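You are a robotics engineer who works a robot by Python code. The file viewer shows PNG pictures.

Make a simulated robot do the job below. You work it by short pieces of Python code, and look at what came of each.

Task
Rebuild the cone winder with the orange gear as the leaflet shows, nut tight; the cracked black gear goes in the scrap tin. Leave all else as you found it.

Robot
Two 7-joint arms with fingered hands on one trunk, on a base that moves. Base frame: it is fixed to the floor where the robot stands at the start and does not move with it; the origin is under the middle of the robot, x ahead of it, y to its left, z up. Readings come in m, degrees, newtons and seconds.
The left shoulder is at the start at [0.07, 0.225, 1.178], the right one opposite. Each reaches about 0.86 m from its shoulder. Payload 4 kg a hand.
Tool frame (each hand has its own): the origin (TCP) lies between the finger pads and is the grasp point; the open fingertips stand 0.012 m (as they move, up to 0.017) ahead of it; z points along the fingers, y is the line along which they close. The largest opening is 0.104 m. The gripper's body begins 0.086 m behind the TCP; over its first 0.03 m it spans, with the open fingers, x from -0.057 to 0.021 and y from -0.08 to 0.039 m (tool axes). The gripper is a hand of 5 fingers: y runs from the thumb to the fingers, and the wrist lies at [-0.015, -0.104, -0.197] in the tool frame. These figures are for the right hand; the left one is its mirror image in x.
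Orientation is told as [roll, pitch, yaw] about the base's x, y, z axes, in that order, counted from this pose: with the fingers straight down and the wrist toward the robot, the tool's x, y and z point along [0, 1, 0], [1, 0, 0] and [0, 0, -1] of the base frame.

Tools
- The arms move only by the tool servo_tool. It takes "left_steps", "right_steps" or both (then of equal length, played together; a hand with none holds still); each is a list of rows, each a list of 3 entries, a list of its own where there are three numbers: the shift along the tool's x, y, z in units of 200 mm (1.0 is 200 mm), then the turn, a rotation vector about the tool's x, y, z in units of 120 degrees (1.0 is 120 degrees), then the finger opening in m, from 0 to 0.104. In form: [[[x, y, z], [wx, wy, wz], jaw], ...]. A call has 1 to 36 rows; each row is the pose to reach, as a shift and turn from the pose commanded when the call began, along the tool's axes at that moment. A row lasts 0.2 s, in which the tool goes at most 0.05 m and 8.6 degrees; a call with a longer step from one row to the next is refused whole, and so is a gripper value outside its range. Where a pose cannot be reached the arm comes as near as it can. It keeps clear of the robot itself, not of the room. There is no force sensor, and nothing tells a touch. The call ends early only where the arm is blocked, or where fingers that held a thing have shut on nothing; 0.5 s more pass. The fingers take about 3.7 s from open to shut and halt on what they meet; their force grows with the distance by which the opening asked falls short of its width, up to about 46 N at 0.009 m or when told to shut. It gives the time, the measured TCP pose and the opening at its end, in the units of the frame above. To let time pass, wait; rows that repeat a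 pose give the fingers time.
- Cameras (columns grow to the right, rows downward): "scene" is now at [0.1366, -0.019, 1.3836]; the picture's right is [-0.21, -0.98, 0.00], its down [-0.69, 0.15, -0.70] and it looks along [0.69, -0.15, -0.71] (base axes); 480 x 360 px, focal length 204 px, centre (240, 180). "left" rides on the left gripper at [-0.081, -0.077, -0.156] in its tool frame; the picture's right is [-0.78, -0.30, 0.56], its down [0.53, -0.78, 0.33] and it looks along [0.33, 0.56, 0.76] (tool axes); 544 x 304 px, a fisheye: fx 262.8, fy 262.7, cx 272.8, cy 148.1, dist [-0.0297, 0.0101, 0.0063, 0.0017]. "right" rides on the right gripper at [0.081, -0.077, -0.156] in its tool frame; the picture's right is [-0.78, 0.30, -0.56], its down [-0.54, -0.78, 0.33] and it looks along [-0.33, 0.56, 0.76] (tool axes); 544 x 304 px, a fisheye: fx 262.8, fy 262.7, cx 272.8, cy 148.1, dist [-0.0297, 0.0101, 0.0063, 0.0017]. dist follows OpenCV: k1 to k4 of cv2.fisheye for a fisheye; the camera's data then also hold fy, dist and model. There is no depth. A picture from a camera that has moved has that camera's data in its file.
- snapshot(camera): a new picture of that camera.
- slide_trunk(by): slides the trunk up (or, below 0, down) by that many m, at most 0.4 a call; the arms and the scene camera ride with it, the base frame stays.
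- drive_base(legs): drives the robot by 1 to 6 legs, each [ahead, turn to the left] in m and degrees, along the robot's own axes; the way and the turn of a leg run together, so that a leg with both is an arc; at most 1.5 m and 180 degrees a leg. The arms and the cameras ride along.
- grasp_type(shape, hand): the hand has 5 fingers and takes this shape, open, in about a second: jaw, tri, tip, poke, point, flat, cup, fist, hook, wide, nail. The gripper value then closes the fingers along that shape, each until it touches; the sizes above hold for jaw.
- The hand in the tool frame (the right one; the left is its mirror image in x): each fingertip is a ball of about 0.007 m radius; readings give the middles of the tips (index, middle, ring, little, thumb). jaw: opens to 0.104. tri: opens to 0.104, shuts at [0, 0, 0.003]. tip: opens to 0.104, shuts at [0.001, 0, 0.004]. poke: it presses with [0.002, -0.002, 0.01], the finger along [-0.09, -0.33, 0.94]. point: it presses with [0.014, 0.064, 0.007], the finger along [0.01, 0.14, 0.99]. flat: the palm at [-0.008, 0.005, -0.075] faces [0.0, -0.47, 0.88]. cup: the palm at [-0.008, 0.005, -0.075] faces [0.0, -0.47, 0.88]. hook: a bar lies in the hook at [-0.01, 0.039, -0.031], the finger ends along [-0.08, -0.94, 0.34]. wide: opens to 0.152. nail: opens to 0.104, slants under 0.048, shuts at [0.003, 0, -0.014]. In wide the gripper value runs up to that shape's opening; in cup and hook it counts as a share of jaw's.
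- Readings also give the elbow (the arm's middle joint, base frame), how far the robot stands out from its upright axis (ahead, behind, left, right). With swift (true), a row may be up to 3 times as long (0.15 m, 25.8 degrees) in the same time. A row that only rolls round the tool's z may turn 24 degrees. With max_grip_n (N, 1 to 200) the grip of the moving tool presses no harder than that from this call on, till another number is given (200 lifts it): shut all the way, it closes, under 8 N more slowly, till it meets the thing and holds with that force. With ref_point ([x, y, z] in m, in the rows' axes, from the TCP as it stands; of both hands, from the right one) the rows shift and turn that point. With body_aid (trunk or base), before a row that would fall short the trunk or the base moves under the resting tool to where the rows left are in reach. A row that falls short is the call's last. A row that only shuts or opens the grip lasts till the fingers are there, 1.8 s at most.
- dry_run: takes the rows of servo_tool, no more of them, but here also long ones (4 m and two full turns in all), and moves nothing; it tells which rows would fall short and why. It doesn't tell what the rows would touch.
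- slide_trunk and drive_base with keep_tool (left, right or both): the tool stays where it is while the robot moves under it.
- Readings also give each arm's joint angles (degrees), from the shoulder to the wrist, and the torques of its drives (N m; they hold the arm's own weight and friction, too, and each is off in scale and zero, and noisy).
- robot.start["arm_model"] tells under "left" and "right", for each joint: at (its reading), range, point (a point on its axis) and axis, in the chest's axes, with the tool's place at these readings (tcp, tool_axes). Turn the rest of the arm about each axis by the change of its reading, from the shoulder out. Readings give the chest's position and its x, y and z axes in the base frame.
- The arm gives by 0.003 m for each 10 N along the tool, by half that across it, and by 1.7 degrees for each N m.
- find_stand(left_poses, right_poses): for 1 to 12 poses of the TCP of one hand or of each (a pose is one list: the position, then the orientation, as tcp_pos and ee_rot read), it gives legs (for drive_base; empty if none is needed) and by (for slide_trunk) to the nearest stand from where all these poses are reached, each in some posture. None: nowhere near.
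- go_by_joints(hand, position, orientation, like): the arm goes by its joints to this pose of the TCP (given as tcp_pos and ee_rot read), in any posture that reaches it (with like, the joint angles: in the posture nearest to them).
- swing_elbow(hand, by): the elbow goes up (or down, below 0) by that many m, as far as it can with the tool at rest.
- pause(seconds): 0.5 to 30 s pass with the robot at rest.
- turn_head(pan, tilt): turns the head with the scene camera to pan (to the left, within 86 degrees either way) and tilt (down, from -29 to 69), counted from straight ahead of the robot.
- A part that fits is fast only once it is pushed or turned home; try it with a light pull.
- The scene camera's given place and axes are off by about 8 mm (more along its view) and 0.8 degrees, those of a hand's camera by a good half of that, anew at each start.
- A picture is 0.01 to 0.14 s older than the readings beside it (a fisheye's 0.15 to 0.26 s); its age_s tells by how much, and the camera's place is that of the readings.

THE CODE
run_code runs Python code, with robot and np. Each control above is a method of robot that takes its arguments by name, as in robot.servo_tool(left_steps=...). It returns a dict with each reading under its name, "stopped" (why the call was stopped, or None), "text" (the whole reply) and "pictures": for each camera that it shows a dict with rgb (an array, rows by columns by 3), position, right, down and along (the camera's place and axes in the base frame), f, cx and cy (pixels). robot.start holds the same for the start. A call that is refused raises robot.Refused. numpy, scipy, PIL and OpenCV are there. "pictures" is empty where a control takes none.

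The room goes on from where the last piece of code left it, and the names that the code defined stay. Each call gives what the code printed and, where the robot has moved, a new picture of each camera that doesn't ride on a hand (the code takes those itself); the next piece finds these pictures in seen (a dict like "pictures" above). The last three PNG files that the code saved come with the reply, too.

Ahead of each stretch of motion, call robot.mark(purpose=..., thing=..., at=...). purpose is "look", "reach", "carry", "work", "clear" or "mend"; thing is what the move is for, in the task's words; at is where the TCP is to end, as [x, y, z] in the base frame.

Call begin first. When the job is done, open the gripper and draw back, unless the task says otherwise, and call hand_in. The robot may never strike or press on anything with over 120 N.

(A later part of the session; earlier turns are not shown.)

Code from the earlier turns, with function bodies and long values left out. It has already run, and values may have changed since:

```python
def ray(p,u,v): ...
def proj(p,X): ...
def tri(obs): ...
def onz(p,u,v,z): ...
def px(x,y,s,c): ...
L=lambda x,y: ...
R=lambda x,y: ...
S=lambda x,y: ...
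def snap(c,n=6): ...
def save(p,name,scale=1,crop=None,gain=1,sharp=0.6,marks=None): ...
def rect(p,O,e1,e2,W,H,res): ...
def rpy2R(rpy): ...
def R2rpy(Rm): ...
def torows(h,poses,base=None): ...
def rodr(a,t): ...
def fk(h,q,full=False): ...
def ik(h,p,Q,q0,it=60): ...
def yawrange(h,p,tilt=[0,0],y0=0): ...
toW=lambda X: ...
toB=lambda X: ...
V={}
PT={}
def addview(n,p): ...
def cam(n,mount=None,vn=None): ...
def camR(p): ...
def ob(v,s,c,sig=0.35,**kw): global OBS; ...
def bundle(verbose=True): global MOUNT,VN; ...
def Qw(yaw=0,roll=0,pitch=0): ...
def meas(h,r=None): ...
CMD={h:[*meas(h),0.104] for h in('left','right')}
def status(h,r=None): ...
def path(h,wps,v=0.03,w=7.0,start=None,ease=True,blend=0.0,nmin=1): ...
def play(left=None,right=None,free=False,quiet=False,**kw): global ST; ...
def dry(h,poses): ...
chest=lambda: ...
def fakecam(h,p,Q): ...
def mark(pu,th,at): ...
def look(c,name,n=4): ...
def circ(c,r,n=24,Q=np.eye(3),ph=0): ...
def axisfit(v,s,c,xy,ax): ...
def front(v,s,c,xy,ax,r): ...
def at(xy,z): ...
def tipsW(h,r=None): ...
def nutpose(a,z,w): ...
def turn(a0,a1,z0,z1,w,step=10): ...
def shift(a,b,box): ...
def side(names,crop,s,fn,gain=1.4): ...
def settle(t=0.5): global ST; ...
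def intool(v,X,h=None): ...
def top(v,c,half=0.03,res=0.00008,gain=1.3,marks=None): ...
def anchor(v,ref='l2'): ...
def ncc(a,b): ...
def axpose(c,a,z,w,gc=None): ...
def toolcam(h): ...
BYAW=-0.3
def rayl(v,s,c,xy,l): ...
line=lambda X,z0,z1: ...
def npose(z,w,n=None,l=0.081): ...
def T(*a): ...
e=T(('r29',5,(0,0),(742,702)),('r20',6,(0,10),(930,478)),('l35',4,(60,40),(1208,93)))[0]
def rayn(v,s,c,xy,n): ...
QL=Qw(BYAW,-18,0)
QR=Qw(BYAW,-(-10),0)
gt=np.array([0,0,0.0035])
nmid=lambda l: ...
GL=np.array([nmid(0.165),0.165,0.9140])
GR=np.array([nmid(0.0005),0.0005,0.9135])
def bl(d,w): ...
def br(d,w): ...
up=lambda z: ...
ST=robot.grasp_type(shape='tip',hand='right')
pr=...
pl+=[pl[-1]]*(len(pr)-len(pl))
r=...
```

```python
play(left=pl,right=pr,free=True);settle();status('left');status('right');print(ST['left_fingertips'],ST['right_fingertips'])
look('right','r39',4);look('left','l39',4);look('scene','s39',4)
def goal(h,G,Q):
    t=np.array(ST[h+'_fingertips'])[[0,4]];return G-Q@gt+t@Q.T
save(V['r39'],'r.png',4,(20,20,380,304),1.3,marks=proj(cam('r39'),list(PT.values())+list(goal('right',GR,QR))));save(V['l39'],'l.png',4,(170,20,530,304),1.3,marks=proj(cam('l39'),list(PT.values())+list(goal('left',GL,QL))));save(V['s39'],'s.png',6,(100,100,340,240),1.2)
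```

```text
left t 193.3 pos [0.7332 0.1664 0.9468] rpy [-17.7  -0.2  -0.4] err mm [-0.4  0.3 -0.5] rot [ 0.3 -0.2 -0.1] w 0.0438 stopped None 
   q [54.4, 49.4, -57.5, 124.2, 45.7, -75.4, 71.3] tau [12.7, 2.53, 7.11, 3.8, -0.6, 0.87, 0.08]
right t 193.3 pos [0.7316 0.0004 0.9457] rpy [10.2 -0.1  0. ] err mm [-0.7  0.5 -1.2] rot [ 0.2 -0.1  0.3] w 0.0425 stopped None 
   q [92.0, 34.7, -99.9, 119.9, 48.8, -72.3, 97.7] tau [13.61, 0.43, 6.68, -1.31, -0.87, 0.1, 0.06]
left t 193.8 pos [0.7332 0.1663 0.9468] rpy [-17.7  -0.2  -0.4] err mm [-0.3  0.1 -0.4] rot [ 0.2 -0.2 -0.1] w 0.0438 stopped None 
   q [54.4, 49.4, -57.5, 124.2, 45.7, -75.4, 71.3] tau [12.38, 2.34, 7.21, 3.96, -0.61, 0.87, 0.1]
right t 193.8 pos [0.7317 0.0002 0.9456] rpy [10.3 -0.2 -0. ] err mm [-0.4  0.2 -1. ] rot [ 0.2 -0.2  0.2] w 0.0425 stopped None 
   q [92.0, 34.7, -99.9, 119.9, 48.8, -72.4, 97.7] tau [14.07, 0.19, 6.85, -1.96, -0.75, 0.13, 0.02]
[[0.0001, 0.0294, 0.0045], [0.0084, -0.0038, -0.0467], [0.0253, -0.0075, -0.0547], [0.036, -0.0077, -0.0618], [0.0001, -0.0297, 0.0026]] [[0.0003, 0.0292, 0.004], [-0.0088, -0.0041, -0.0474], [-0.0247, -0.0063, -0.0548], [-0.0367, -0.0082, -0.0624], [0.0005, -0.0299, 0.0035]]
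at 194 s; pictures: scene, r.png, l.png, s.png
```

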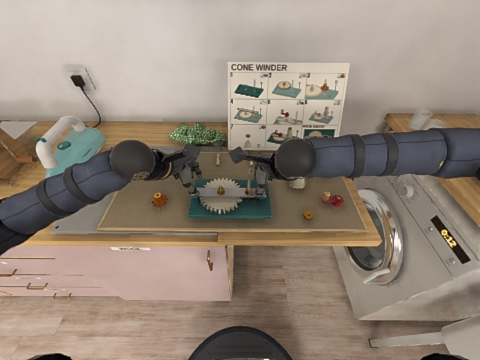

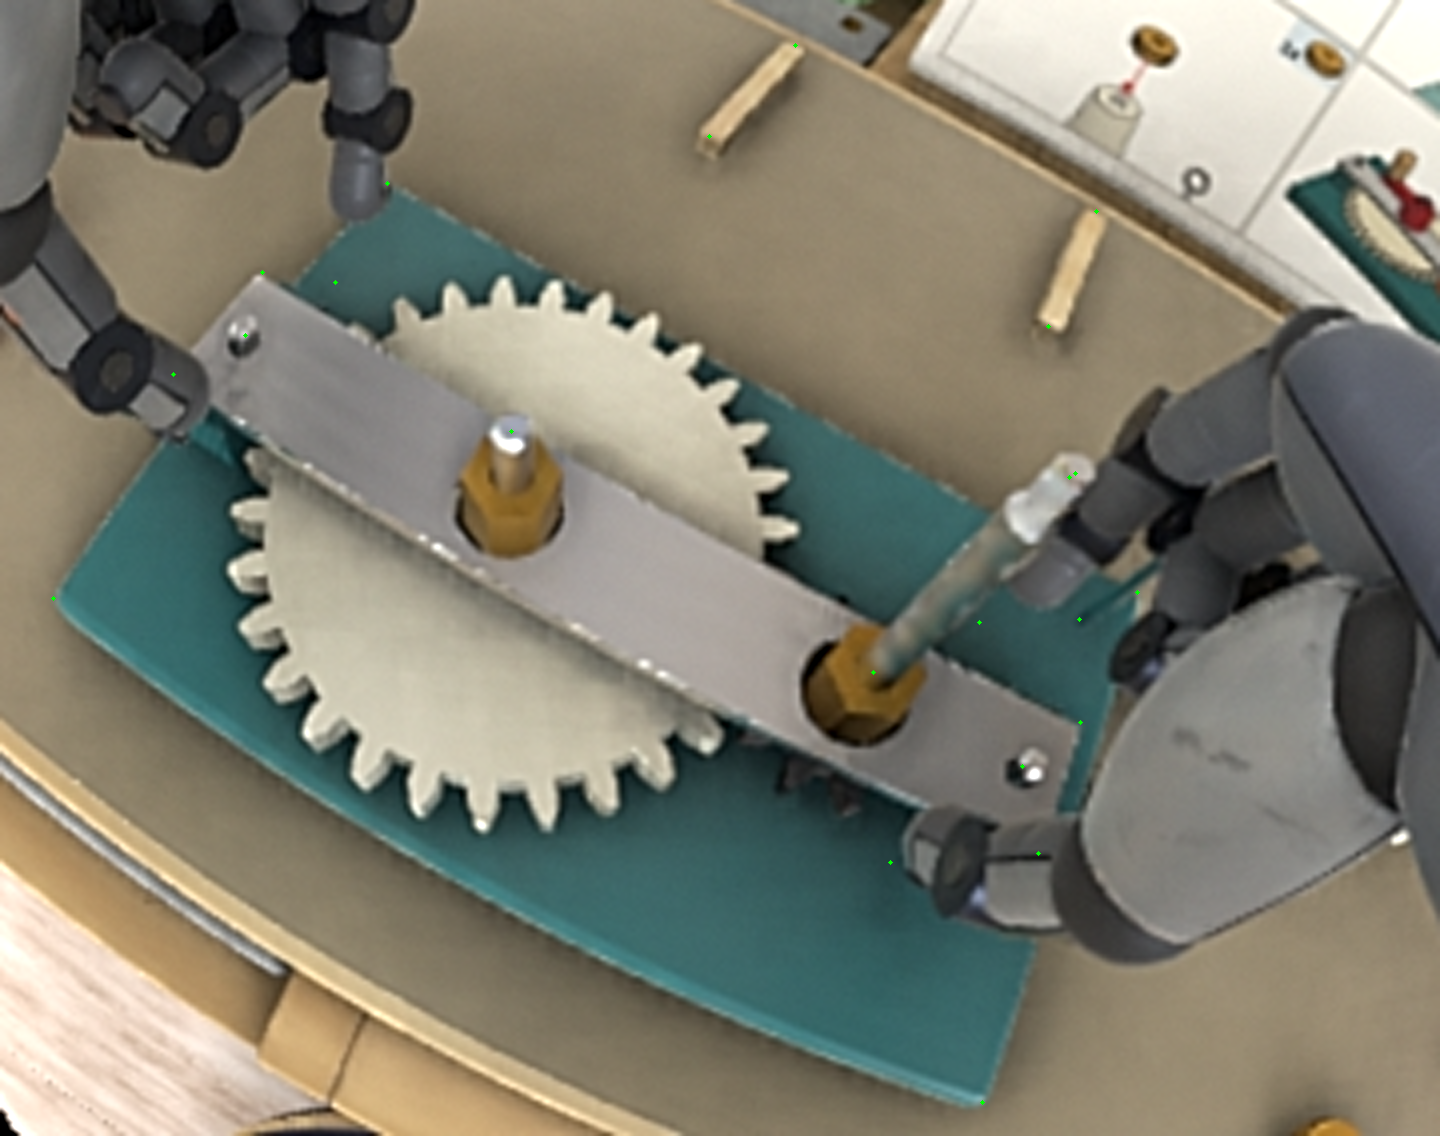

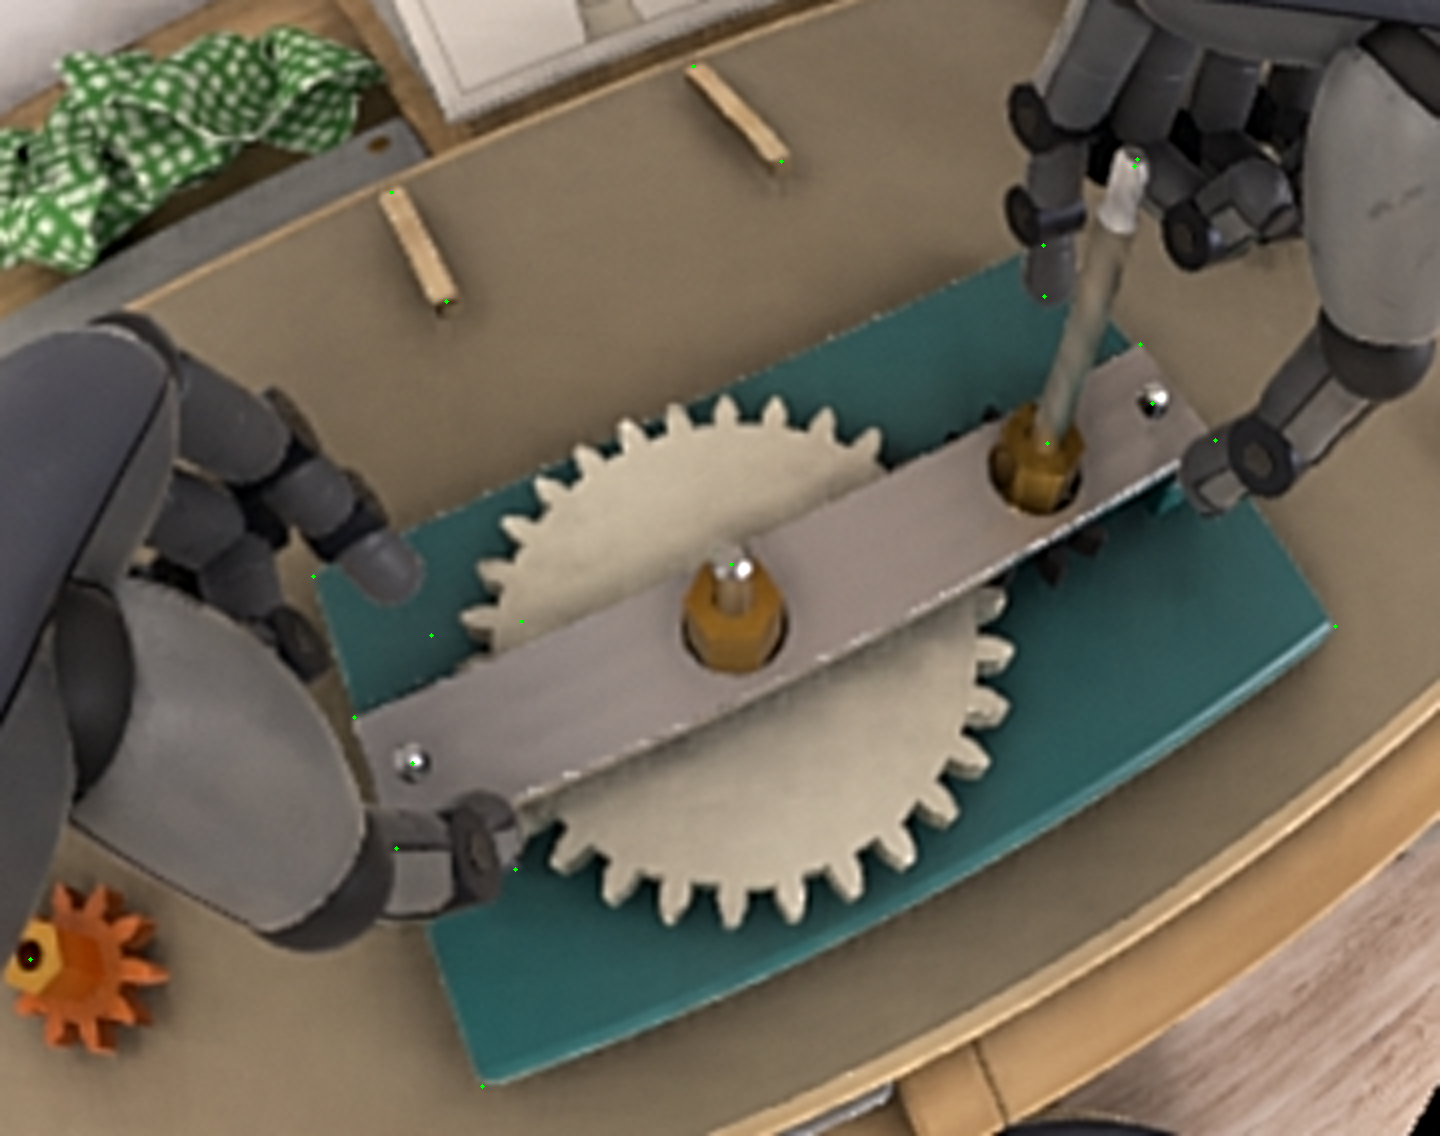

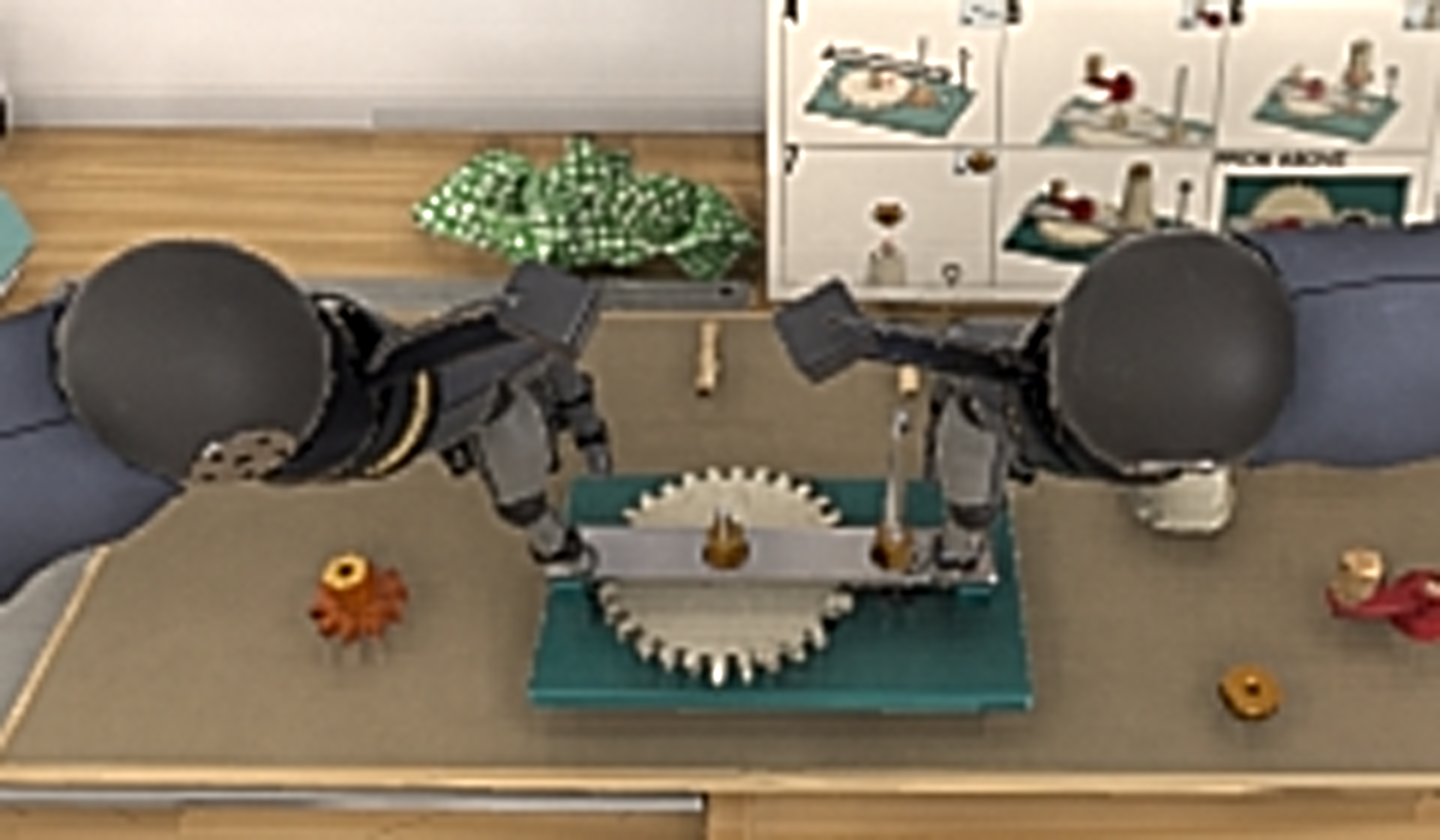

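```python
GL[1]=0.1655;GL[0]-=0.0003;GR[0]-=0.0002;GR[2]=0.9138
play(left=path('left',[bl(up(0.006),0.044),bl(0,0.044)],v=[0.008,0.003]),right=path('right',[br(up(0.006),0.044),br(0,0.044)],v=[0.008,0.003]))
print(tipsW('left')[[0,4]],tipsW('right')[[0,4]])
ok=max(meas(h)[0][2]-CMD[h][0][2] for h in CMD)<0.0018
if ok:
    play(left=[bl(0,0.0)],right=[br(0,0.0)],max_grip_n=16);settle(0.8);status('left');status('right');print(tipsW('left')[[0,4]],tipsW('right')[[0,4]])
look('right','r40',4);look('left','l40',4)
save(V['r40'],'r.png',4,(20,20,380,304),1.3);save(V['l40'],'l.png',4,(170,20,530,304),1.3)
```

```text
left t 195.5 pos [0.7336 0.166  0.9176] rpy [-18.3  -0.1  -0.5] err mm [ 0.3 -0.5  0.3] rot [-0.3 -0.1 -0.2] w 0.0438 stopped None 
   q [50.5, 49.8, -58.7, 123.1, 42.0, -71.4, 71.4] tau [12.3, 2.52, 7.24, 4.31, -0.59, 0.77, 0.09]
right t 195.5 pos [ 0.7313 -0.0022  0.9174] rpy [10.1  0.1 -0.5] err mm [-0.8 -2.   0.2] rot [ 0.1  0.1 -0.2] w 0.0425 stopped None 
   q [88.3, 34.4, -101.4, 118.9, 44.1, -71.3, 99.2] tau [13.82, -0.26, 6.96, -1.07, -0.87, 0.16, 0.12]
[[0.763  0.1645 0.9133]
 [0.7039 0.1656 0.915 ]] [[ 0.7605 -0.0014  0.9135]
 [ 0.7015 -0.0008  0.9141]]
left t 197.4 pos [0.7338 0.1664 0.9186] rpy [-18.2  -0.1  -0.5] err mm [ 0.5 -0.2  1.3] rot [-0.2 -0.1 -0.2] w 0.0274 stopped None 
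   q [50.5, 49.8, -58.7, 123.1, 41.9, -71.4, 71.4] tau [10.56, 2.6, 6.27, 4.93, -0.12, 0.76, 0.05]
right t 197.4 pos [ 0.7316 -0.002   0.9171] rpy [10.1  0.  -0.5] err mm [-0.5 -1.9 -0.1] rot [ 0.1 -0.  -0.2] w 0.0258 stopped None 
   q [88.2, 34.4, -101.4, 118.8, 44.1, -71.3, 99.3] tau [14.3, 0.11, 7.07, -0.63, -0.76, 0.26, -0.05]
left t 198.2 pos [0.7337 0.1664 0.9185] rpy [-18.2  -0.1  -0.4] err mm [ 0.4 -0.2  1.2] rot [-0.2 -0.1 -0.1] w 0.0269 stopped None 
   q [50.5, 49.8, -58.7, 123.1, 41.9, -71.5, 71.5] tau [11.26, 1.57, 6.26, 4.97, 0.04, 1.07, 0.04]
right t 198.2 pos [ 0.7316 -0.002   0.9171] rpy [10.1  0.  -0.5] err mm [-0.5 -1.9 -0.1] rot [ 0.1 -0.  -0.2] w 0.0257 stopped None 
   q [88.2, 34.4, -101.4, 118.9, 44.1, -71.3, 99.3] tau [14.33, 0.21, 7.45, -0.81, -0.79, 0.34, 0.02]
[[0.7512 0.1618 0.9157]
 [0.7102 0.1648 0.9161]] [[ 0.7503 -0.001   0.9132]
 [ 0.7097 -0.0005  0.9149]]
at 198 s; pictures: scene, r.png, l.png
```

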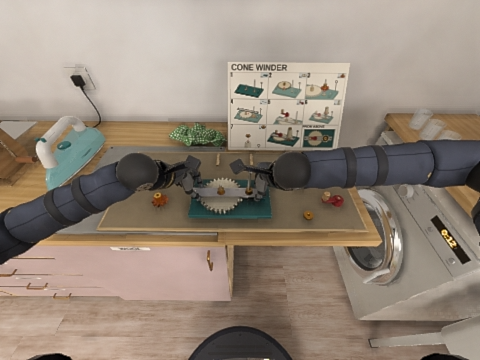

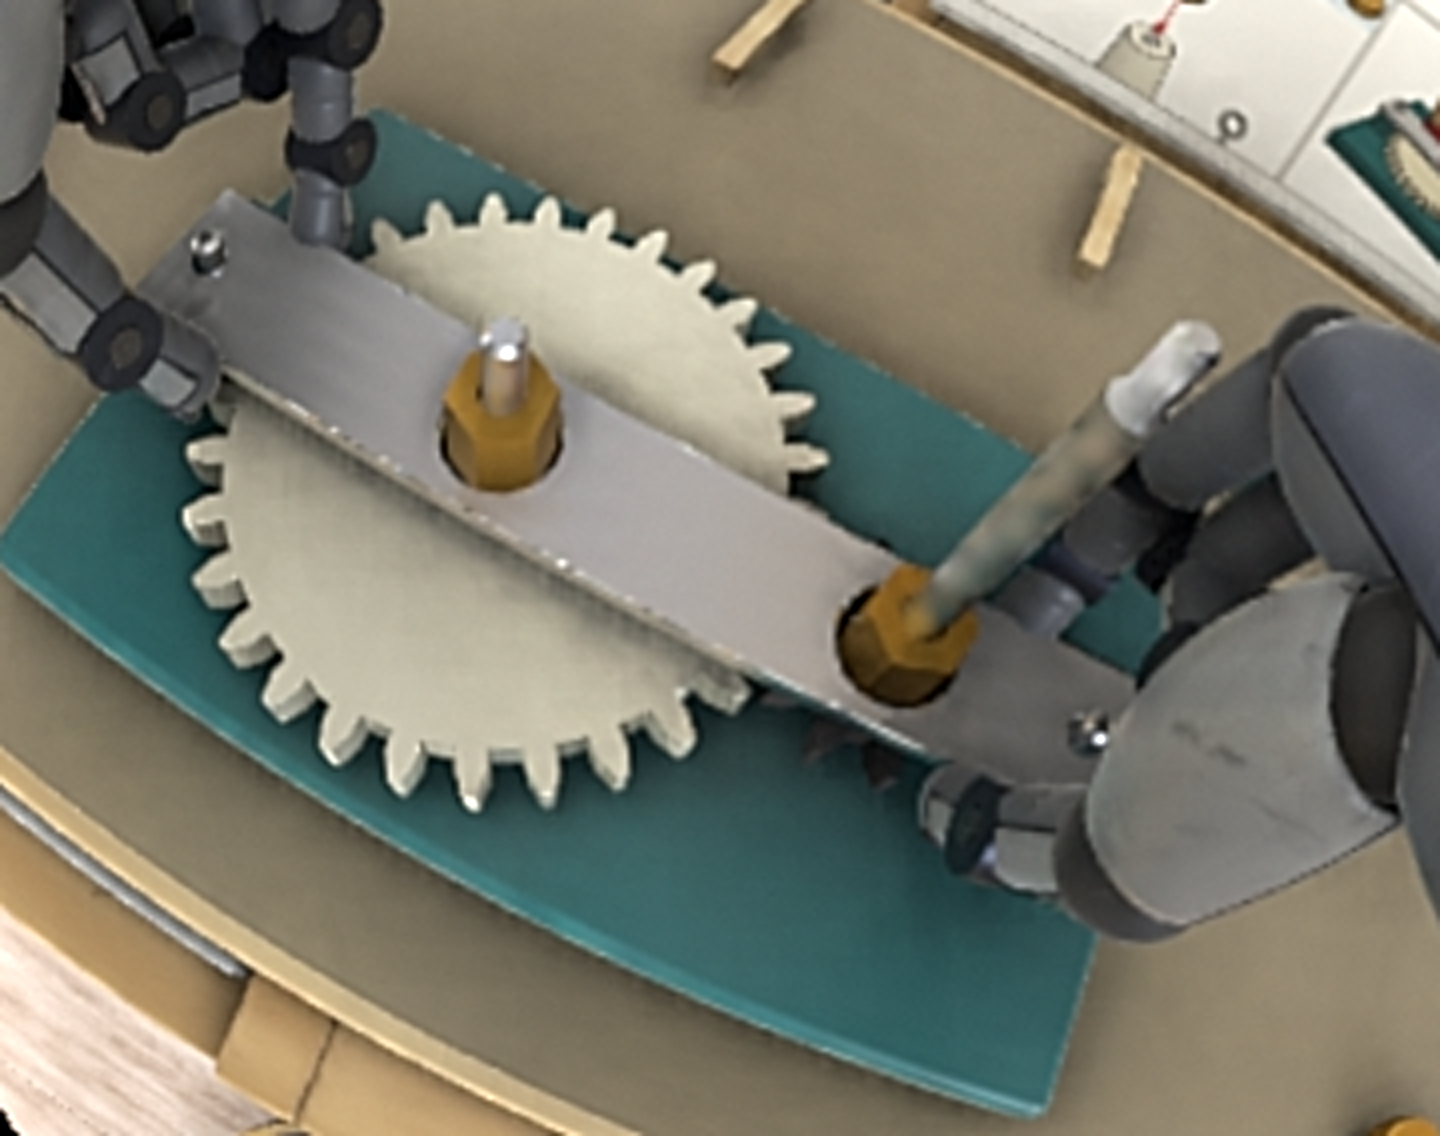

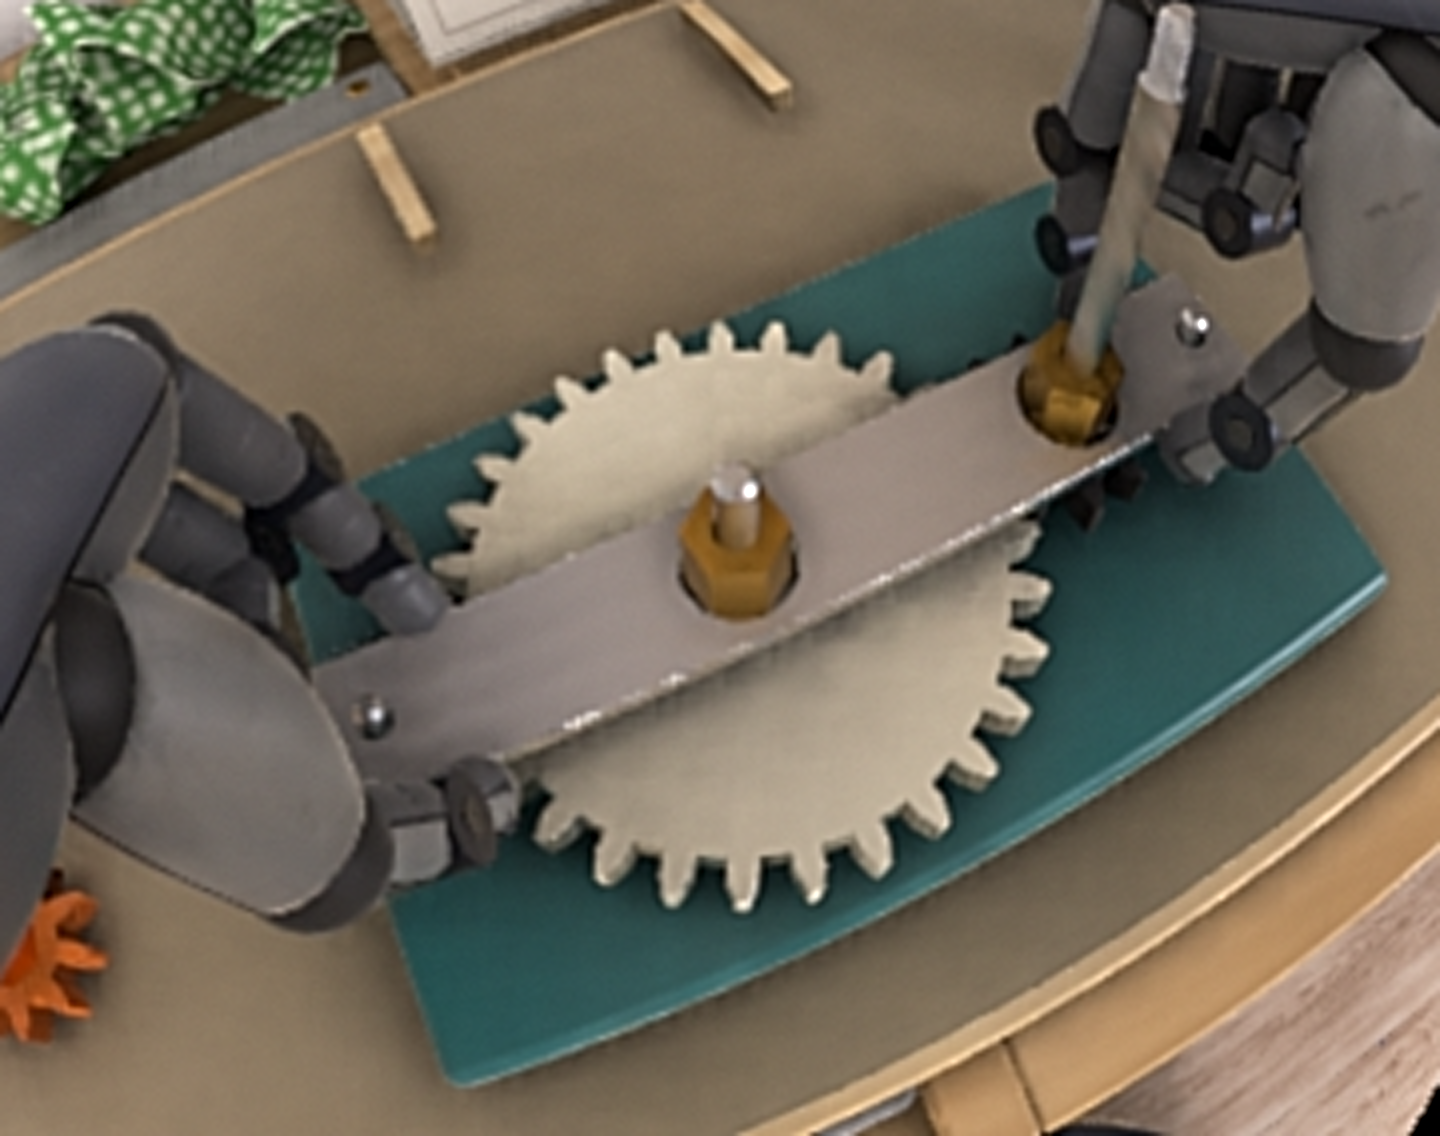

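```python
D=np.array([0.0007,0,0])
mark('carry','bridge',bl(np.array([.172,-.014,-.02]),0)[0])
play(left=path('left',[bl(D+up(0.002),0.0),bl(D+up(0.014),0.0)],v=0.0025),right=path('right',[br(D+up(0.002),0.0),br(D+up(0.014),0.0)],v=0.0025))
settle();print(tipsW('left')[[0,4]],tipsW('right')[[0,4]])
look('right','r41',3);look('left','l41',3)
save(V['r41'],'r.png',4,(20,20,380,304),1.3);save(V['l41'],'l.png',4,(170,20,530,304),1.3)
```

```text
left t 200.0 pos [0.7343 0.1665 0.9324] rpy [-18.2  -0.2  -0.1] err mm [ 0.3 -0.1  1.1] rot [-0.2 -0.2  0.2] w 0.0261 stopped None 
   q [52.1, 49.6, -57.7, 123.7, 43.7, -73.5, 71.5] tau [13.26, 1.5, 7.39, 5.14, -0.24, 1.5, 0.12]
right t 200.0 pos [ 0.7334 -0.0016  0.9306] rpy [10.1 -0.1 -0.5] err mm [ 0.5 -1.5 -0.6] rot [ 0.1 -0.1 -0.2] w 0.0255 stopped None 
   q [90.7, 34.4, -101.3, 119.3, 46.6, -71.6, 99.0] tau [15.09, -1.19, 7.75, -0.66, -0.86, 0.72, 0.08]
[[0.7518 0.162  0.9297]
 [0.7117 0.1633 0.93  ]] [[ 0.752  -0.0006  0.9267]
 [ 0.712  -0.0017  0.9275]]
at 201 s; pictures: scene, r.png, l.png
```

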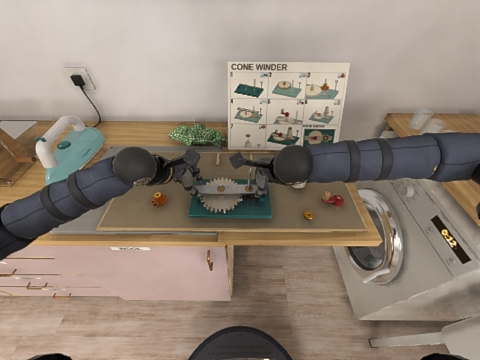

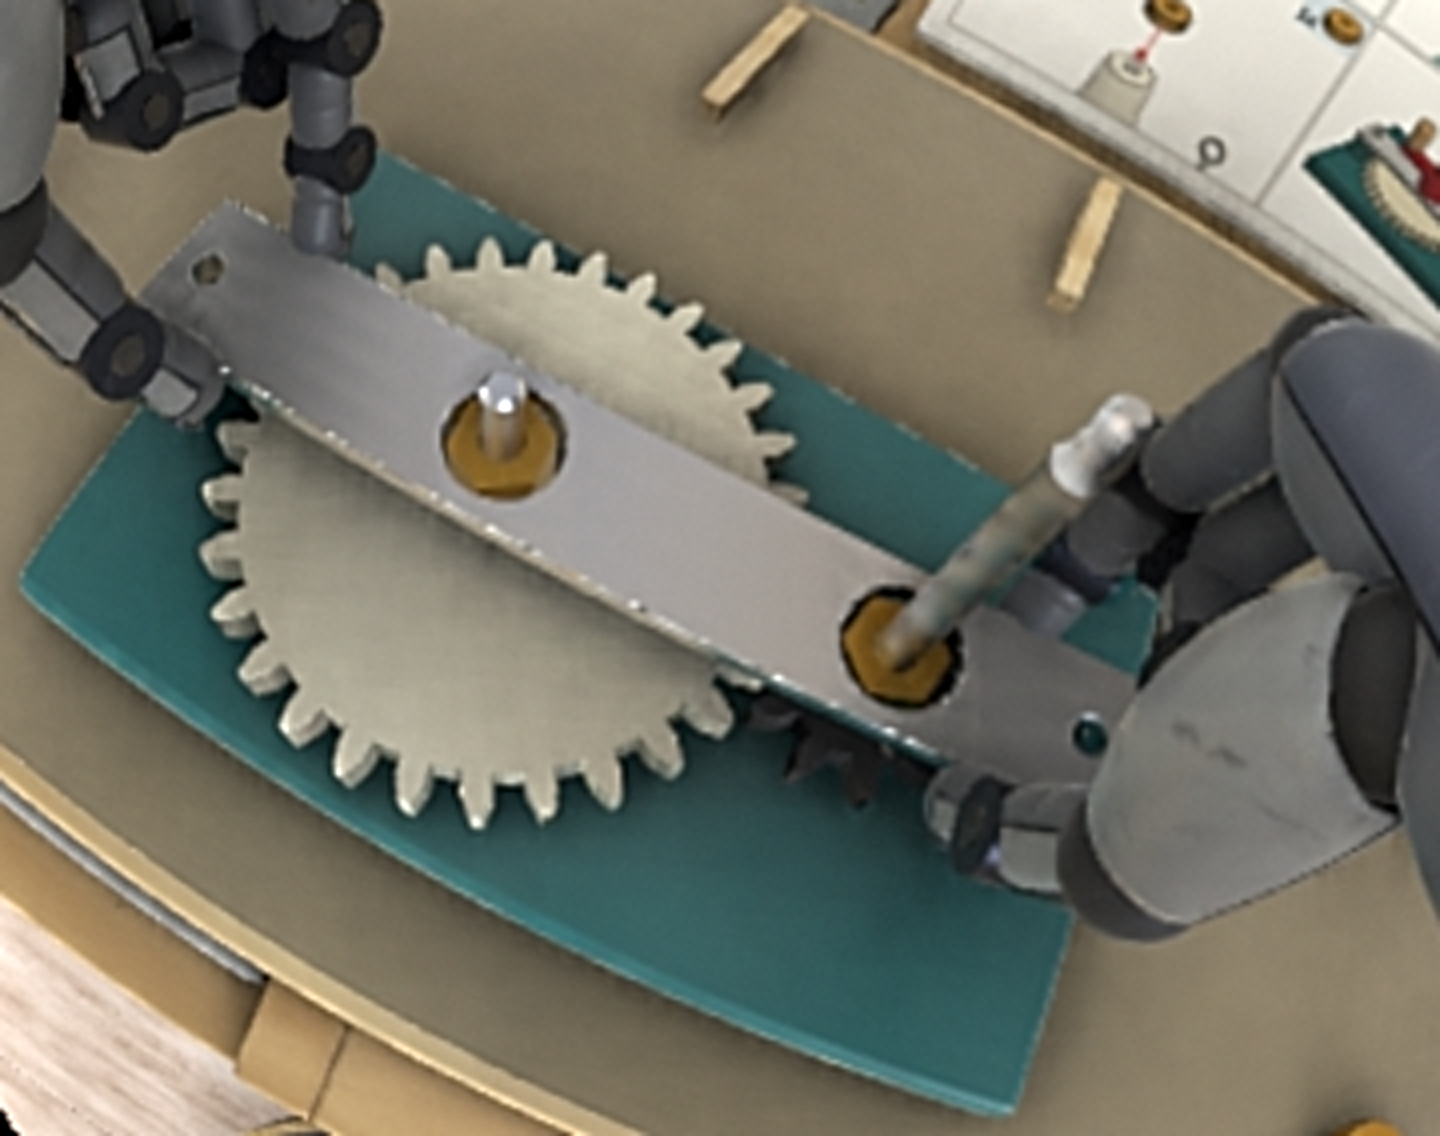

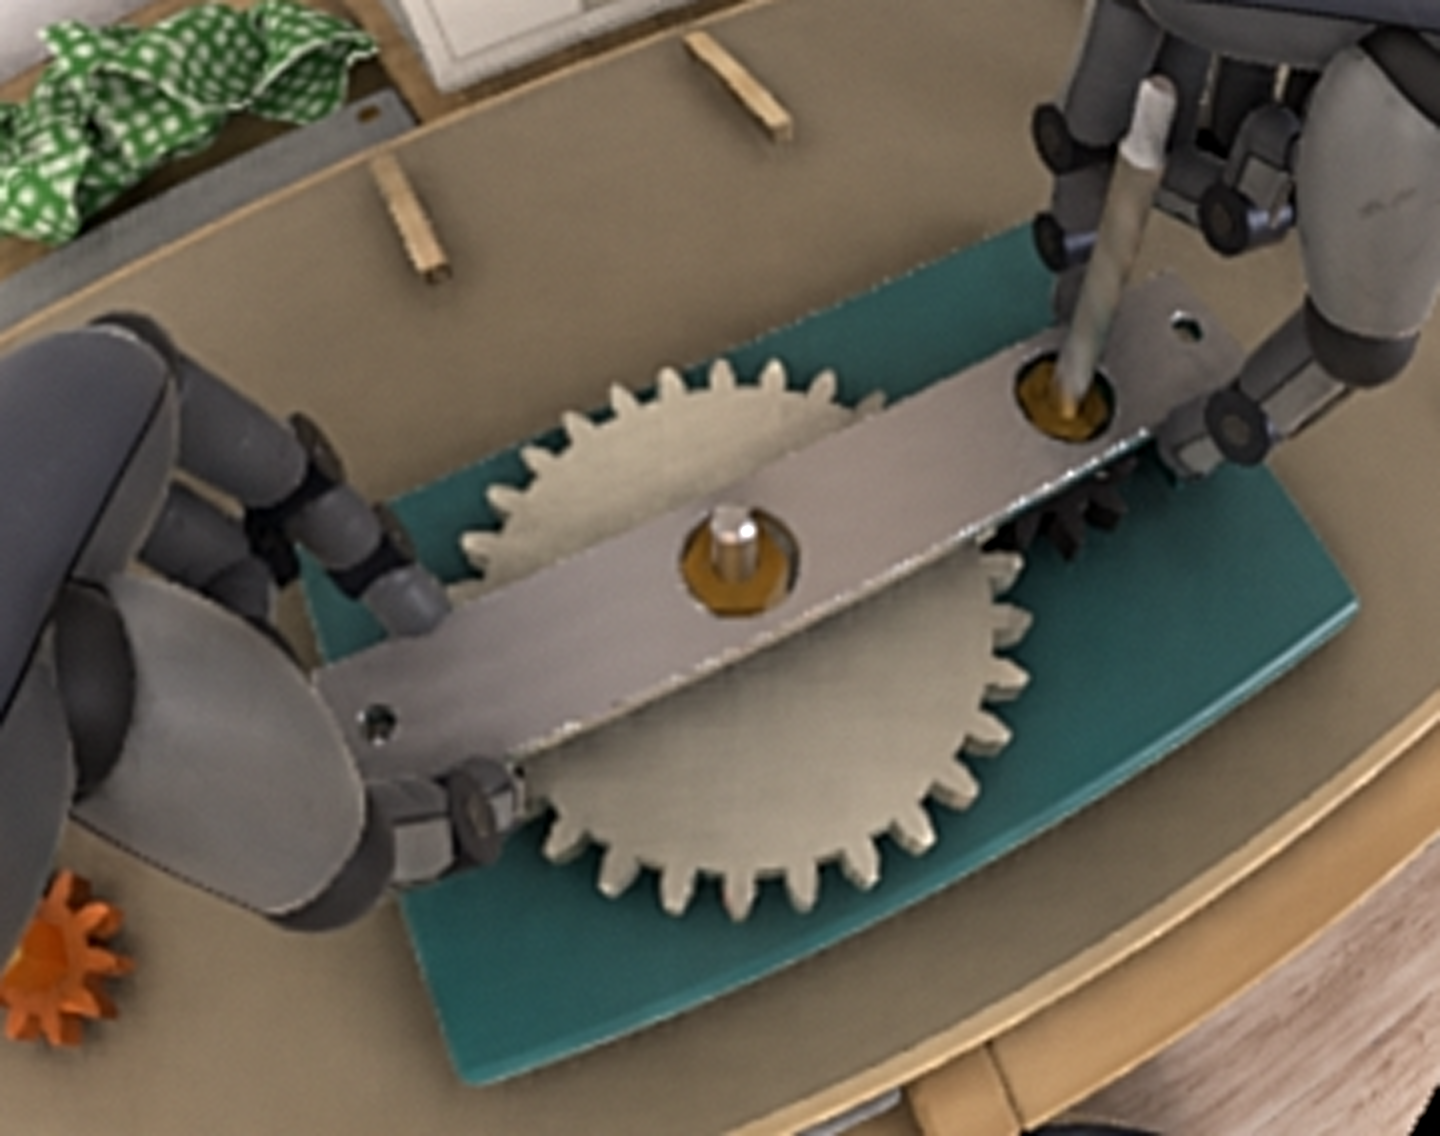

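```python
play(left=path('left',[bl(D+up(0.115),0.0)],v=0.009),right=path('right',[br(D+up(0.115),0.0)],v=0.009))
settle();print(tipsW('left')[[0,4]],tipsW('right')[[0,4]])
look('right','r42',3);look('left','l42',3)
save(V['r42'],'r.png',3,(20,20,380,304),1.3);save(V['l42'],'l.png',3,(170,20,530,304),1.3);side(['l40','l41','l42'],(230,130,320,250),5,'s.png')
```

```text
left t 203.4 pos [0.7354 0.1653 1.033 ] rpy [-18.2   0.   -0.5] err mm [ 1.4 -1.3  0.7] rot [-0.2  0.  -0.2] w 0.0249 stopped None 
   q [64.8, 47.7, -52.2, 124.2, 57.2, -84.8, 70.7] tau [13.93, 0.59, 7.47, 2.45, -0.6, 1.04, 0.18]
right t 203.4 pos [ 0.7331 -0.0021  1.0327] rpy [10.2 -0.1 -0.5] err mm [ 0.3 -2.   0.5] rot [ 0.2 -0.1 -0.2] w 0.0242 stopped None 
   q [100.7, 35.3, -92.9, 119.5, 62.3, -77.3, 92.6] tau [14.33, -0.91, 7.47, -2.61, -0.72, 0.4, 0.01]
[[0.7541 0.1638 1.0285]
 [0.7133 0.1634 1.0303]] [[ 0.7533 -0.0014  1.0287]
 [ 0.7128 -0.0012  1.0297]]
at 204 s; pictures: scene, r.png, l.png, s.png
```

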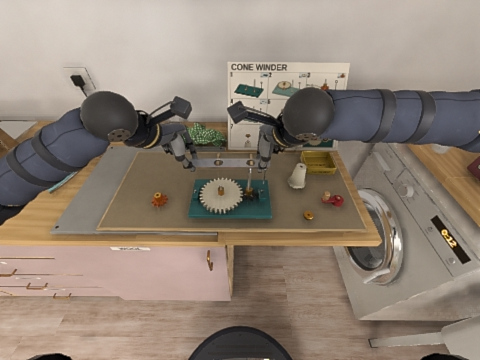

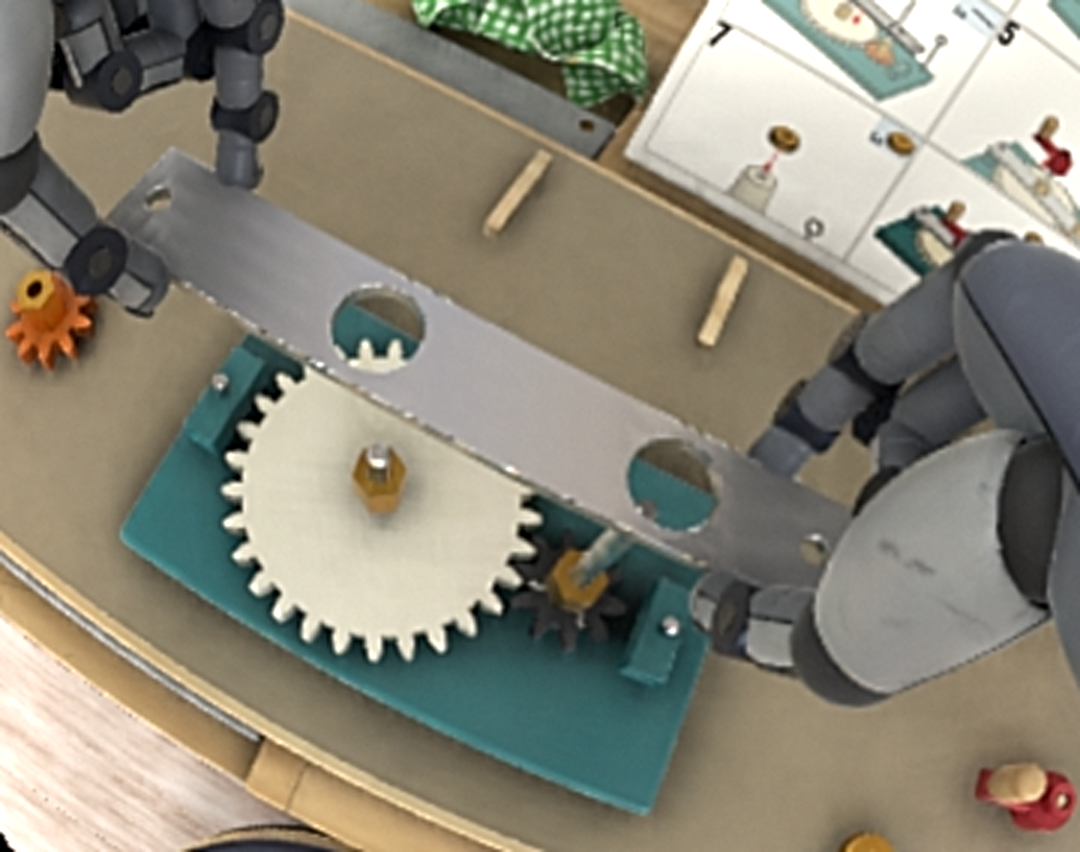

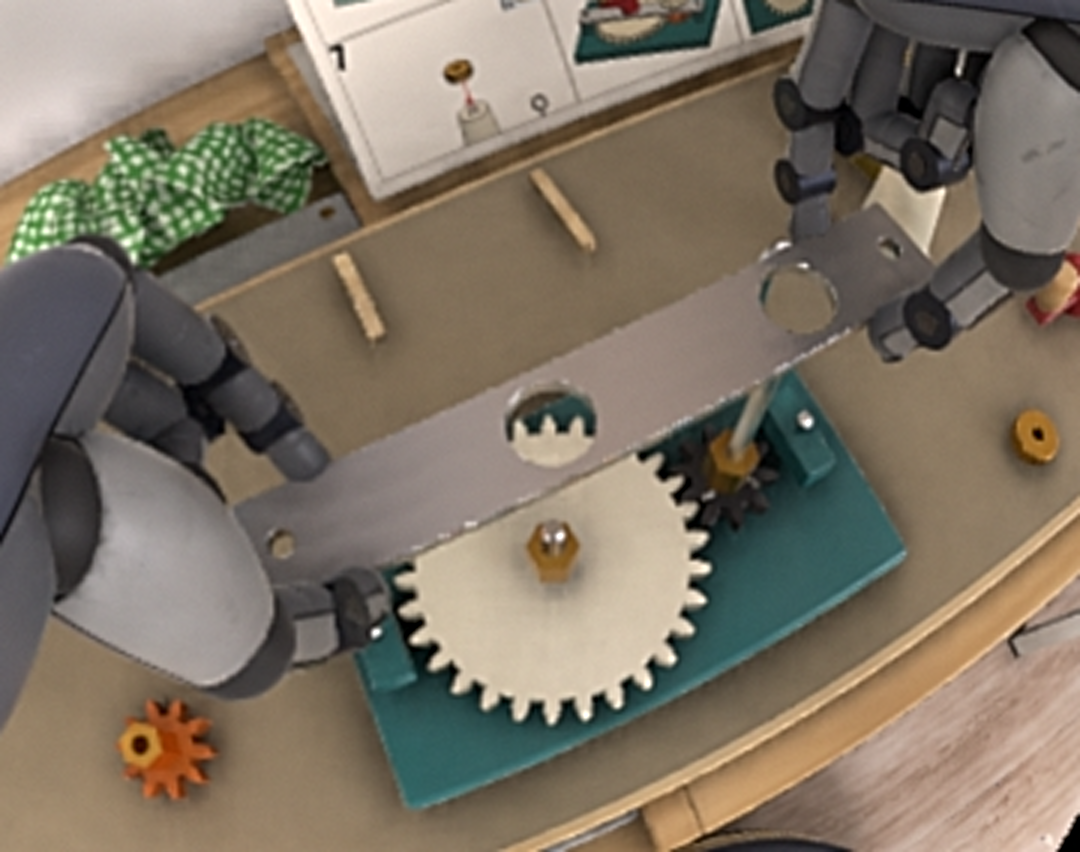

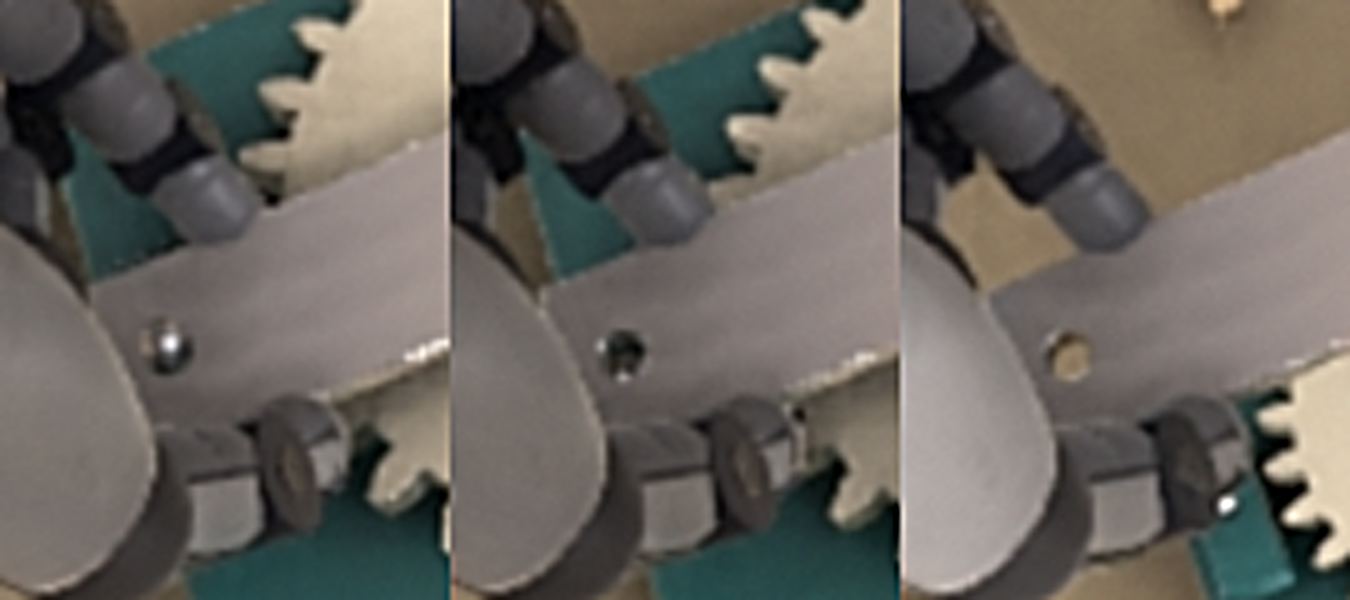

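```python
DB=np.array([0.168,-0.016,-0.0205])
def both(ds,w,v,blend=1.5):
    a=path('left',[bl(d,w) for d in ds],v=v,blend=blend);o=CMD['right'][0]-CMD['left'][0]
    return dict(left=a,right=[(p+o,QR,g) for p,Q,g in a])
play(**both([np.array([0.08,-0.008,0.115]),at(DB,0.05),at(DB,-0.008),DB],0.0,[0.015,0.018,0.012,0.004]))
settle();print(tipsW('left')[[0,4]],tipsW('right')[[0,4]])
look('right','r43',3);look('left','l43',3)
save(V['r43'],'r.png',3,(20,20,380,304),1.3);save(V['l43'],'l.png',3,(170,20,530,304),1.3)
```

```text
left t 208.7 pos [0.9016 0.149  0.8982] rpy [-18.2   0.   -0.4] err mm [ 0.3 -1.6  1.4] rot [-0.2  0.  -0.1] w 0.0249 stopped None 
   q [60.0, 30.4, -59.6, 81.9, 47.9, -60.8, 50.8] tau [18.62, 1.73, 7.66, 5.06, -0.45, 0.98, 0.07]
right t 208.7 pos [ 0.9005 -0.0178  0.8967] rpy [10.2 -0.1 -0.5] err mm [ 0.3 -1.7 -0. ] rot [ 0.2 -0.1 -0.2] w 0.0242 stopped None 
   q [84.9, 25.1, -98.4, 79.6, 55.9, -53.1, 72.5] tau [18.7, 0.96, 7.41, -1.61, -0.72, 0.33, 0.02]
[[0.9203 0.1475 0.8941]
 [0.8785 0.1479 0.895 ]] [[ 0.9192 -0.0173  0.8926]
 [ 0.8781 -0.0176  0.8938]]
at 209 s; pictures: scene, r.png, l.png
```

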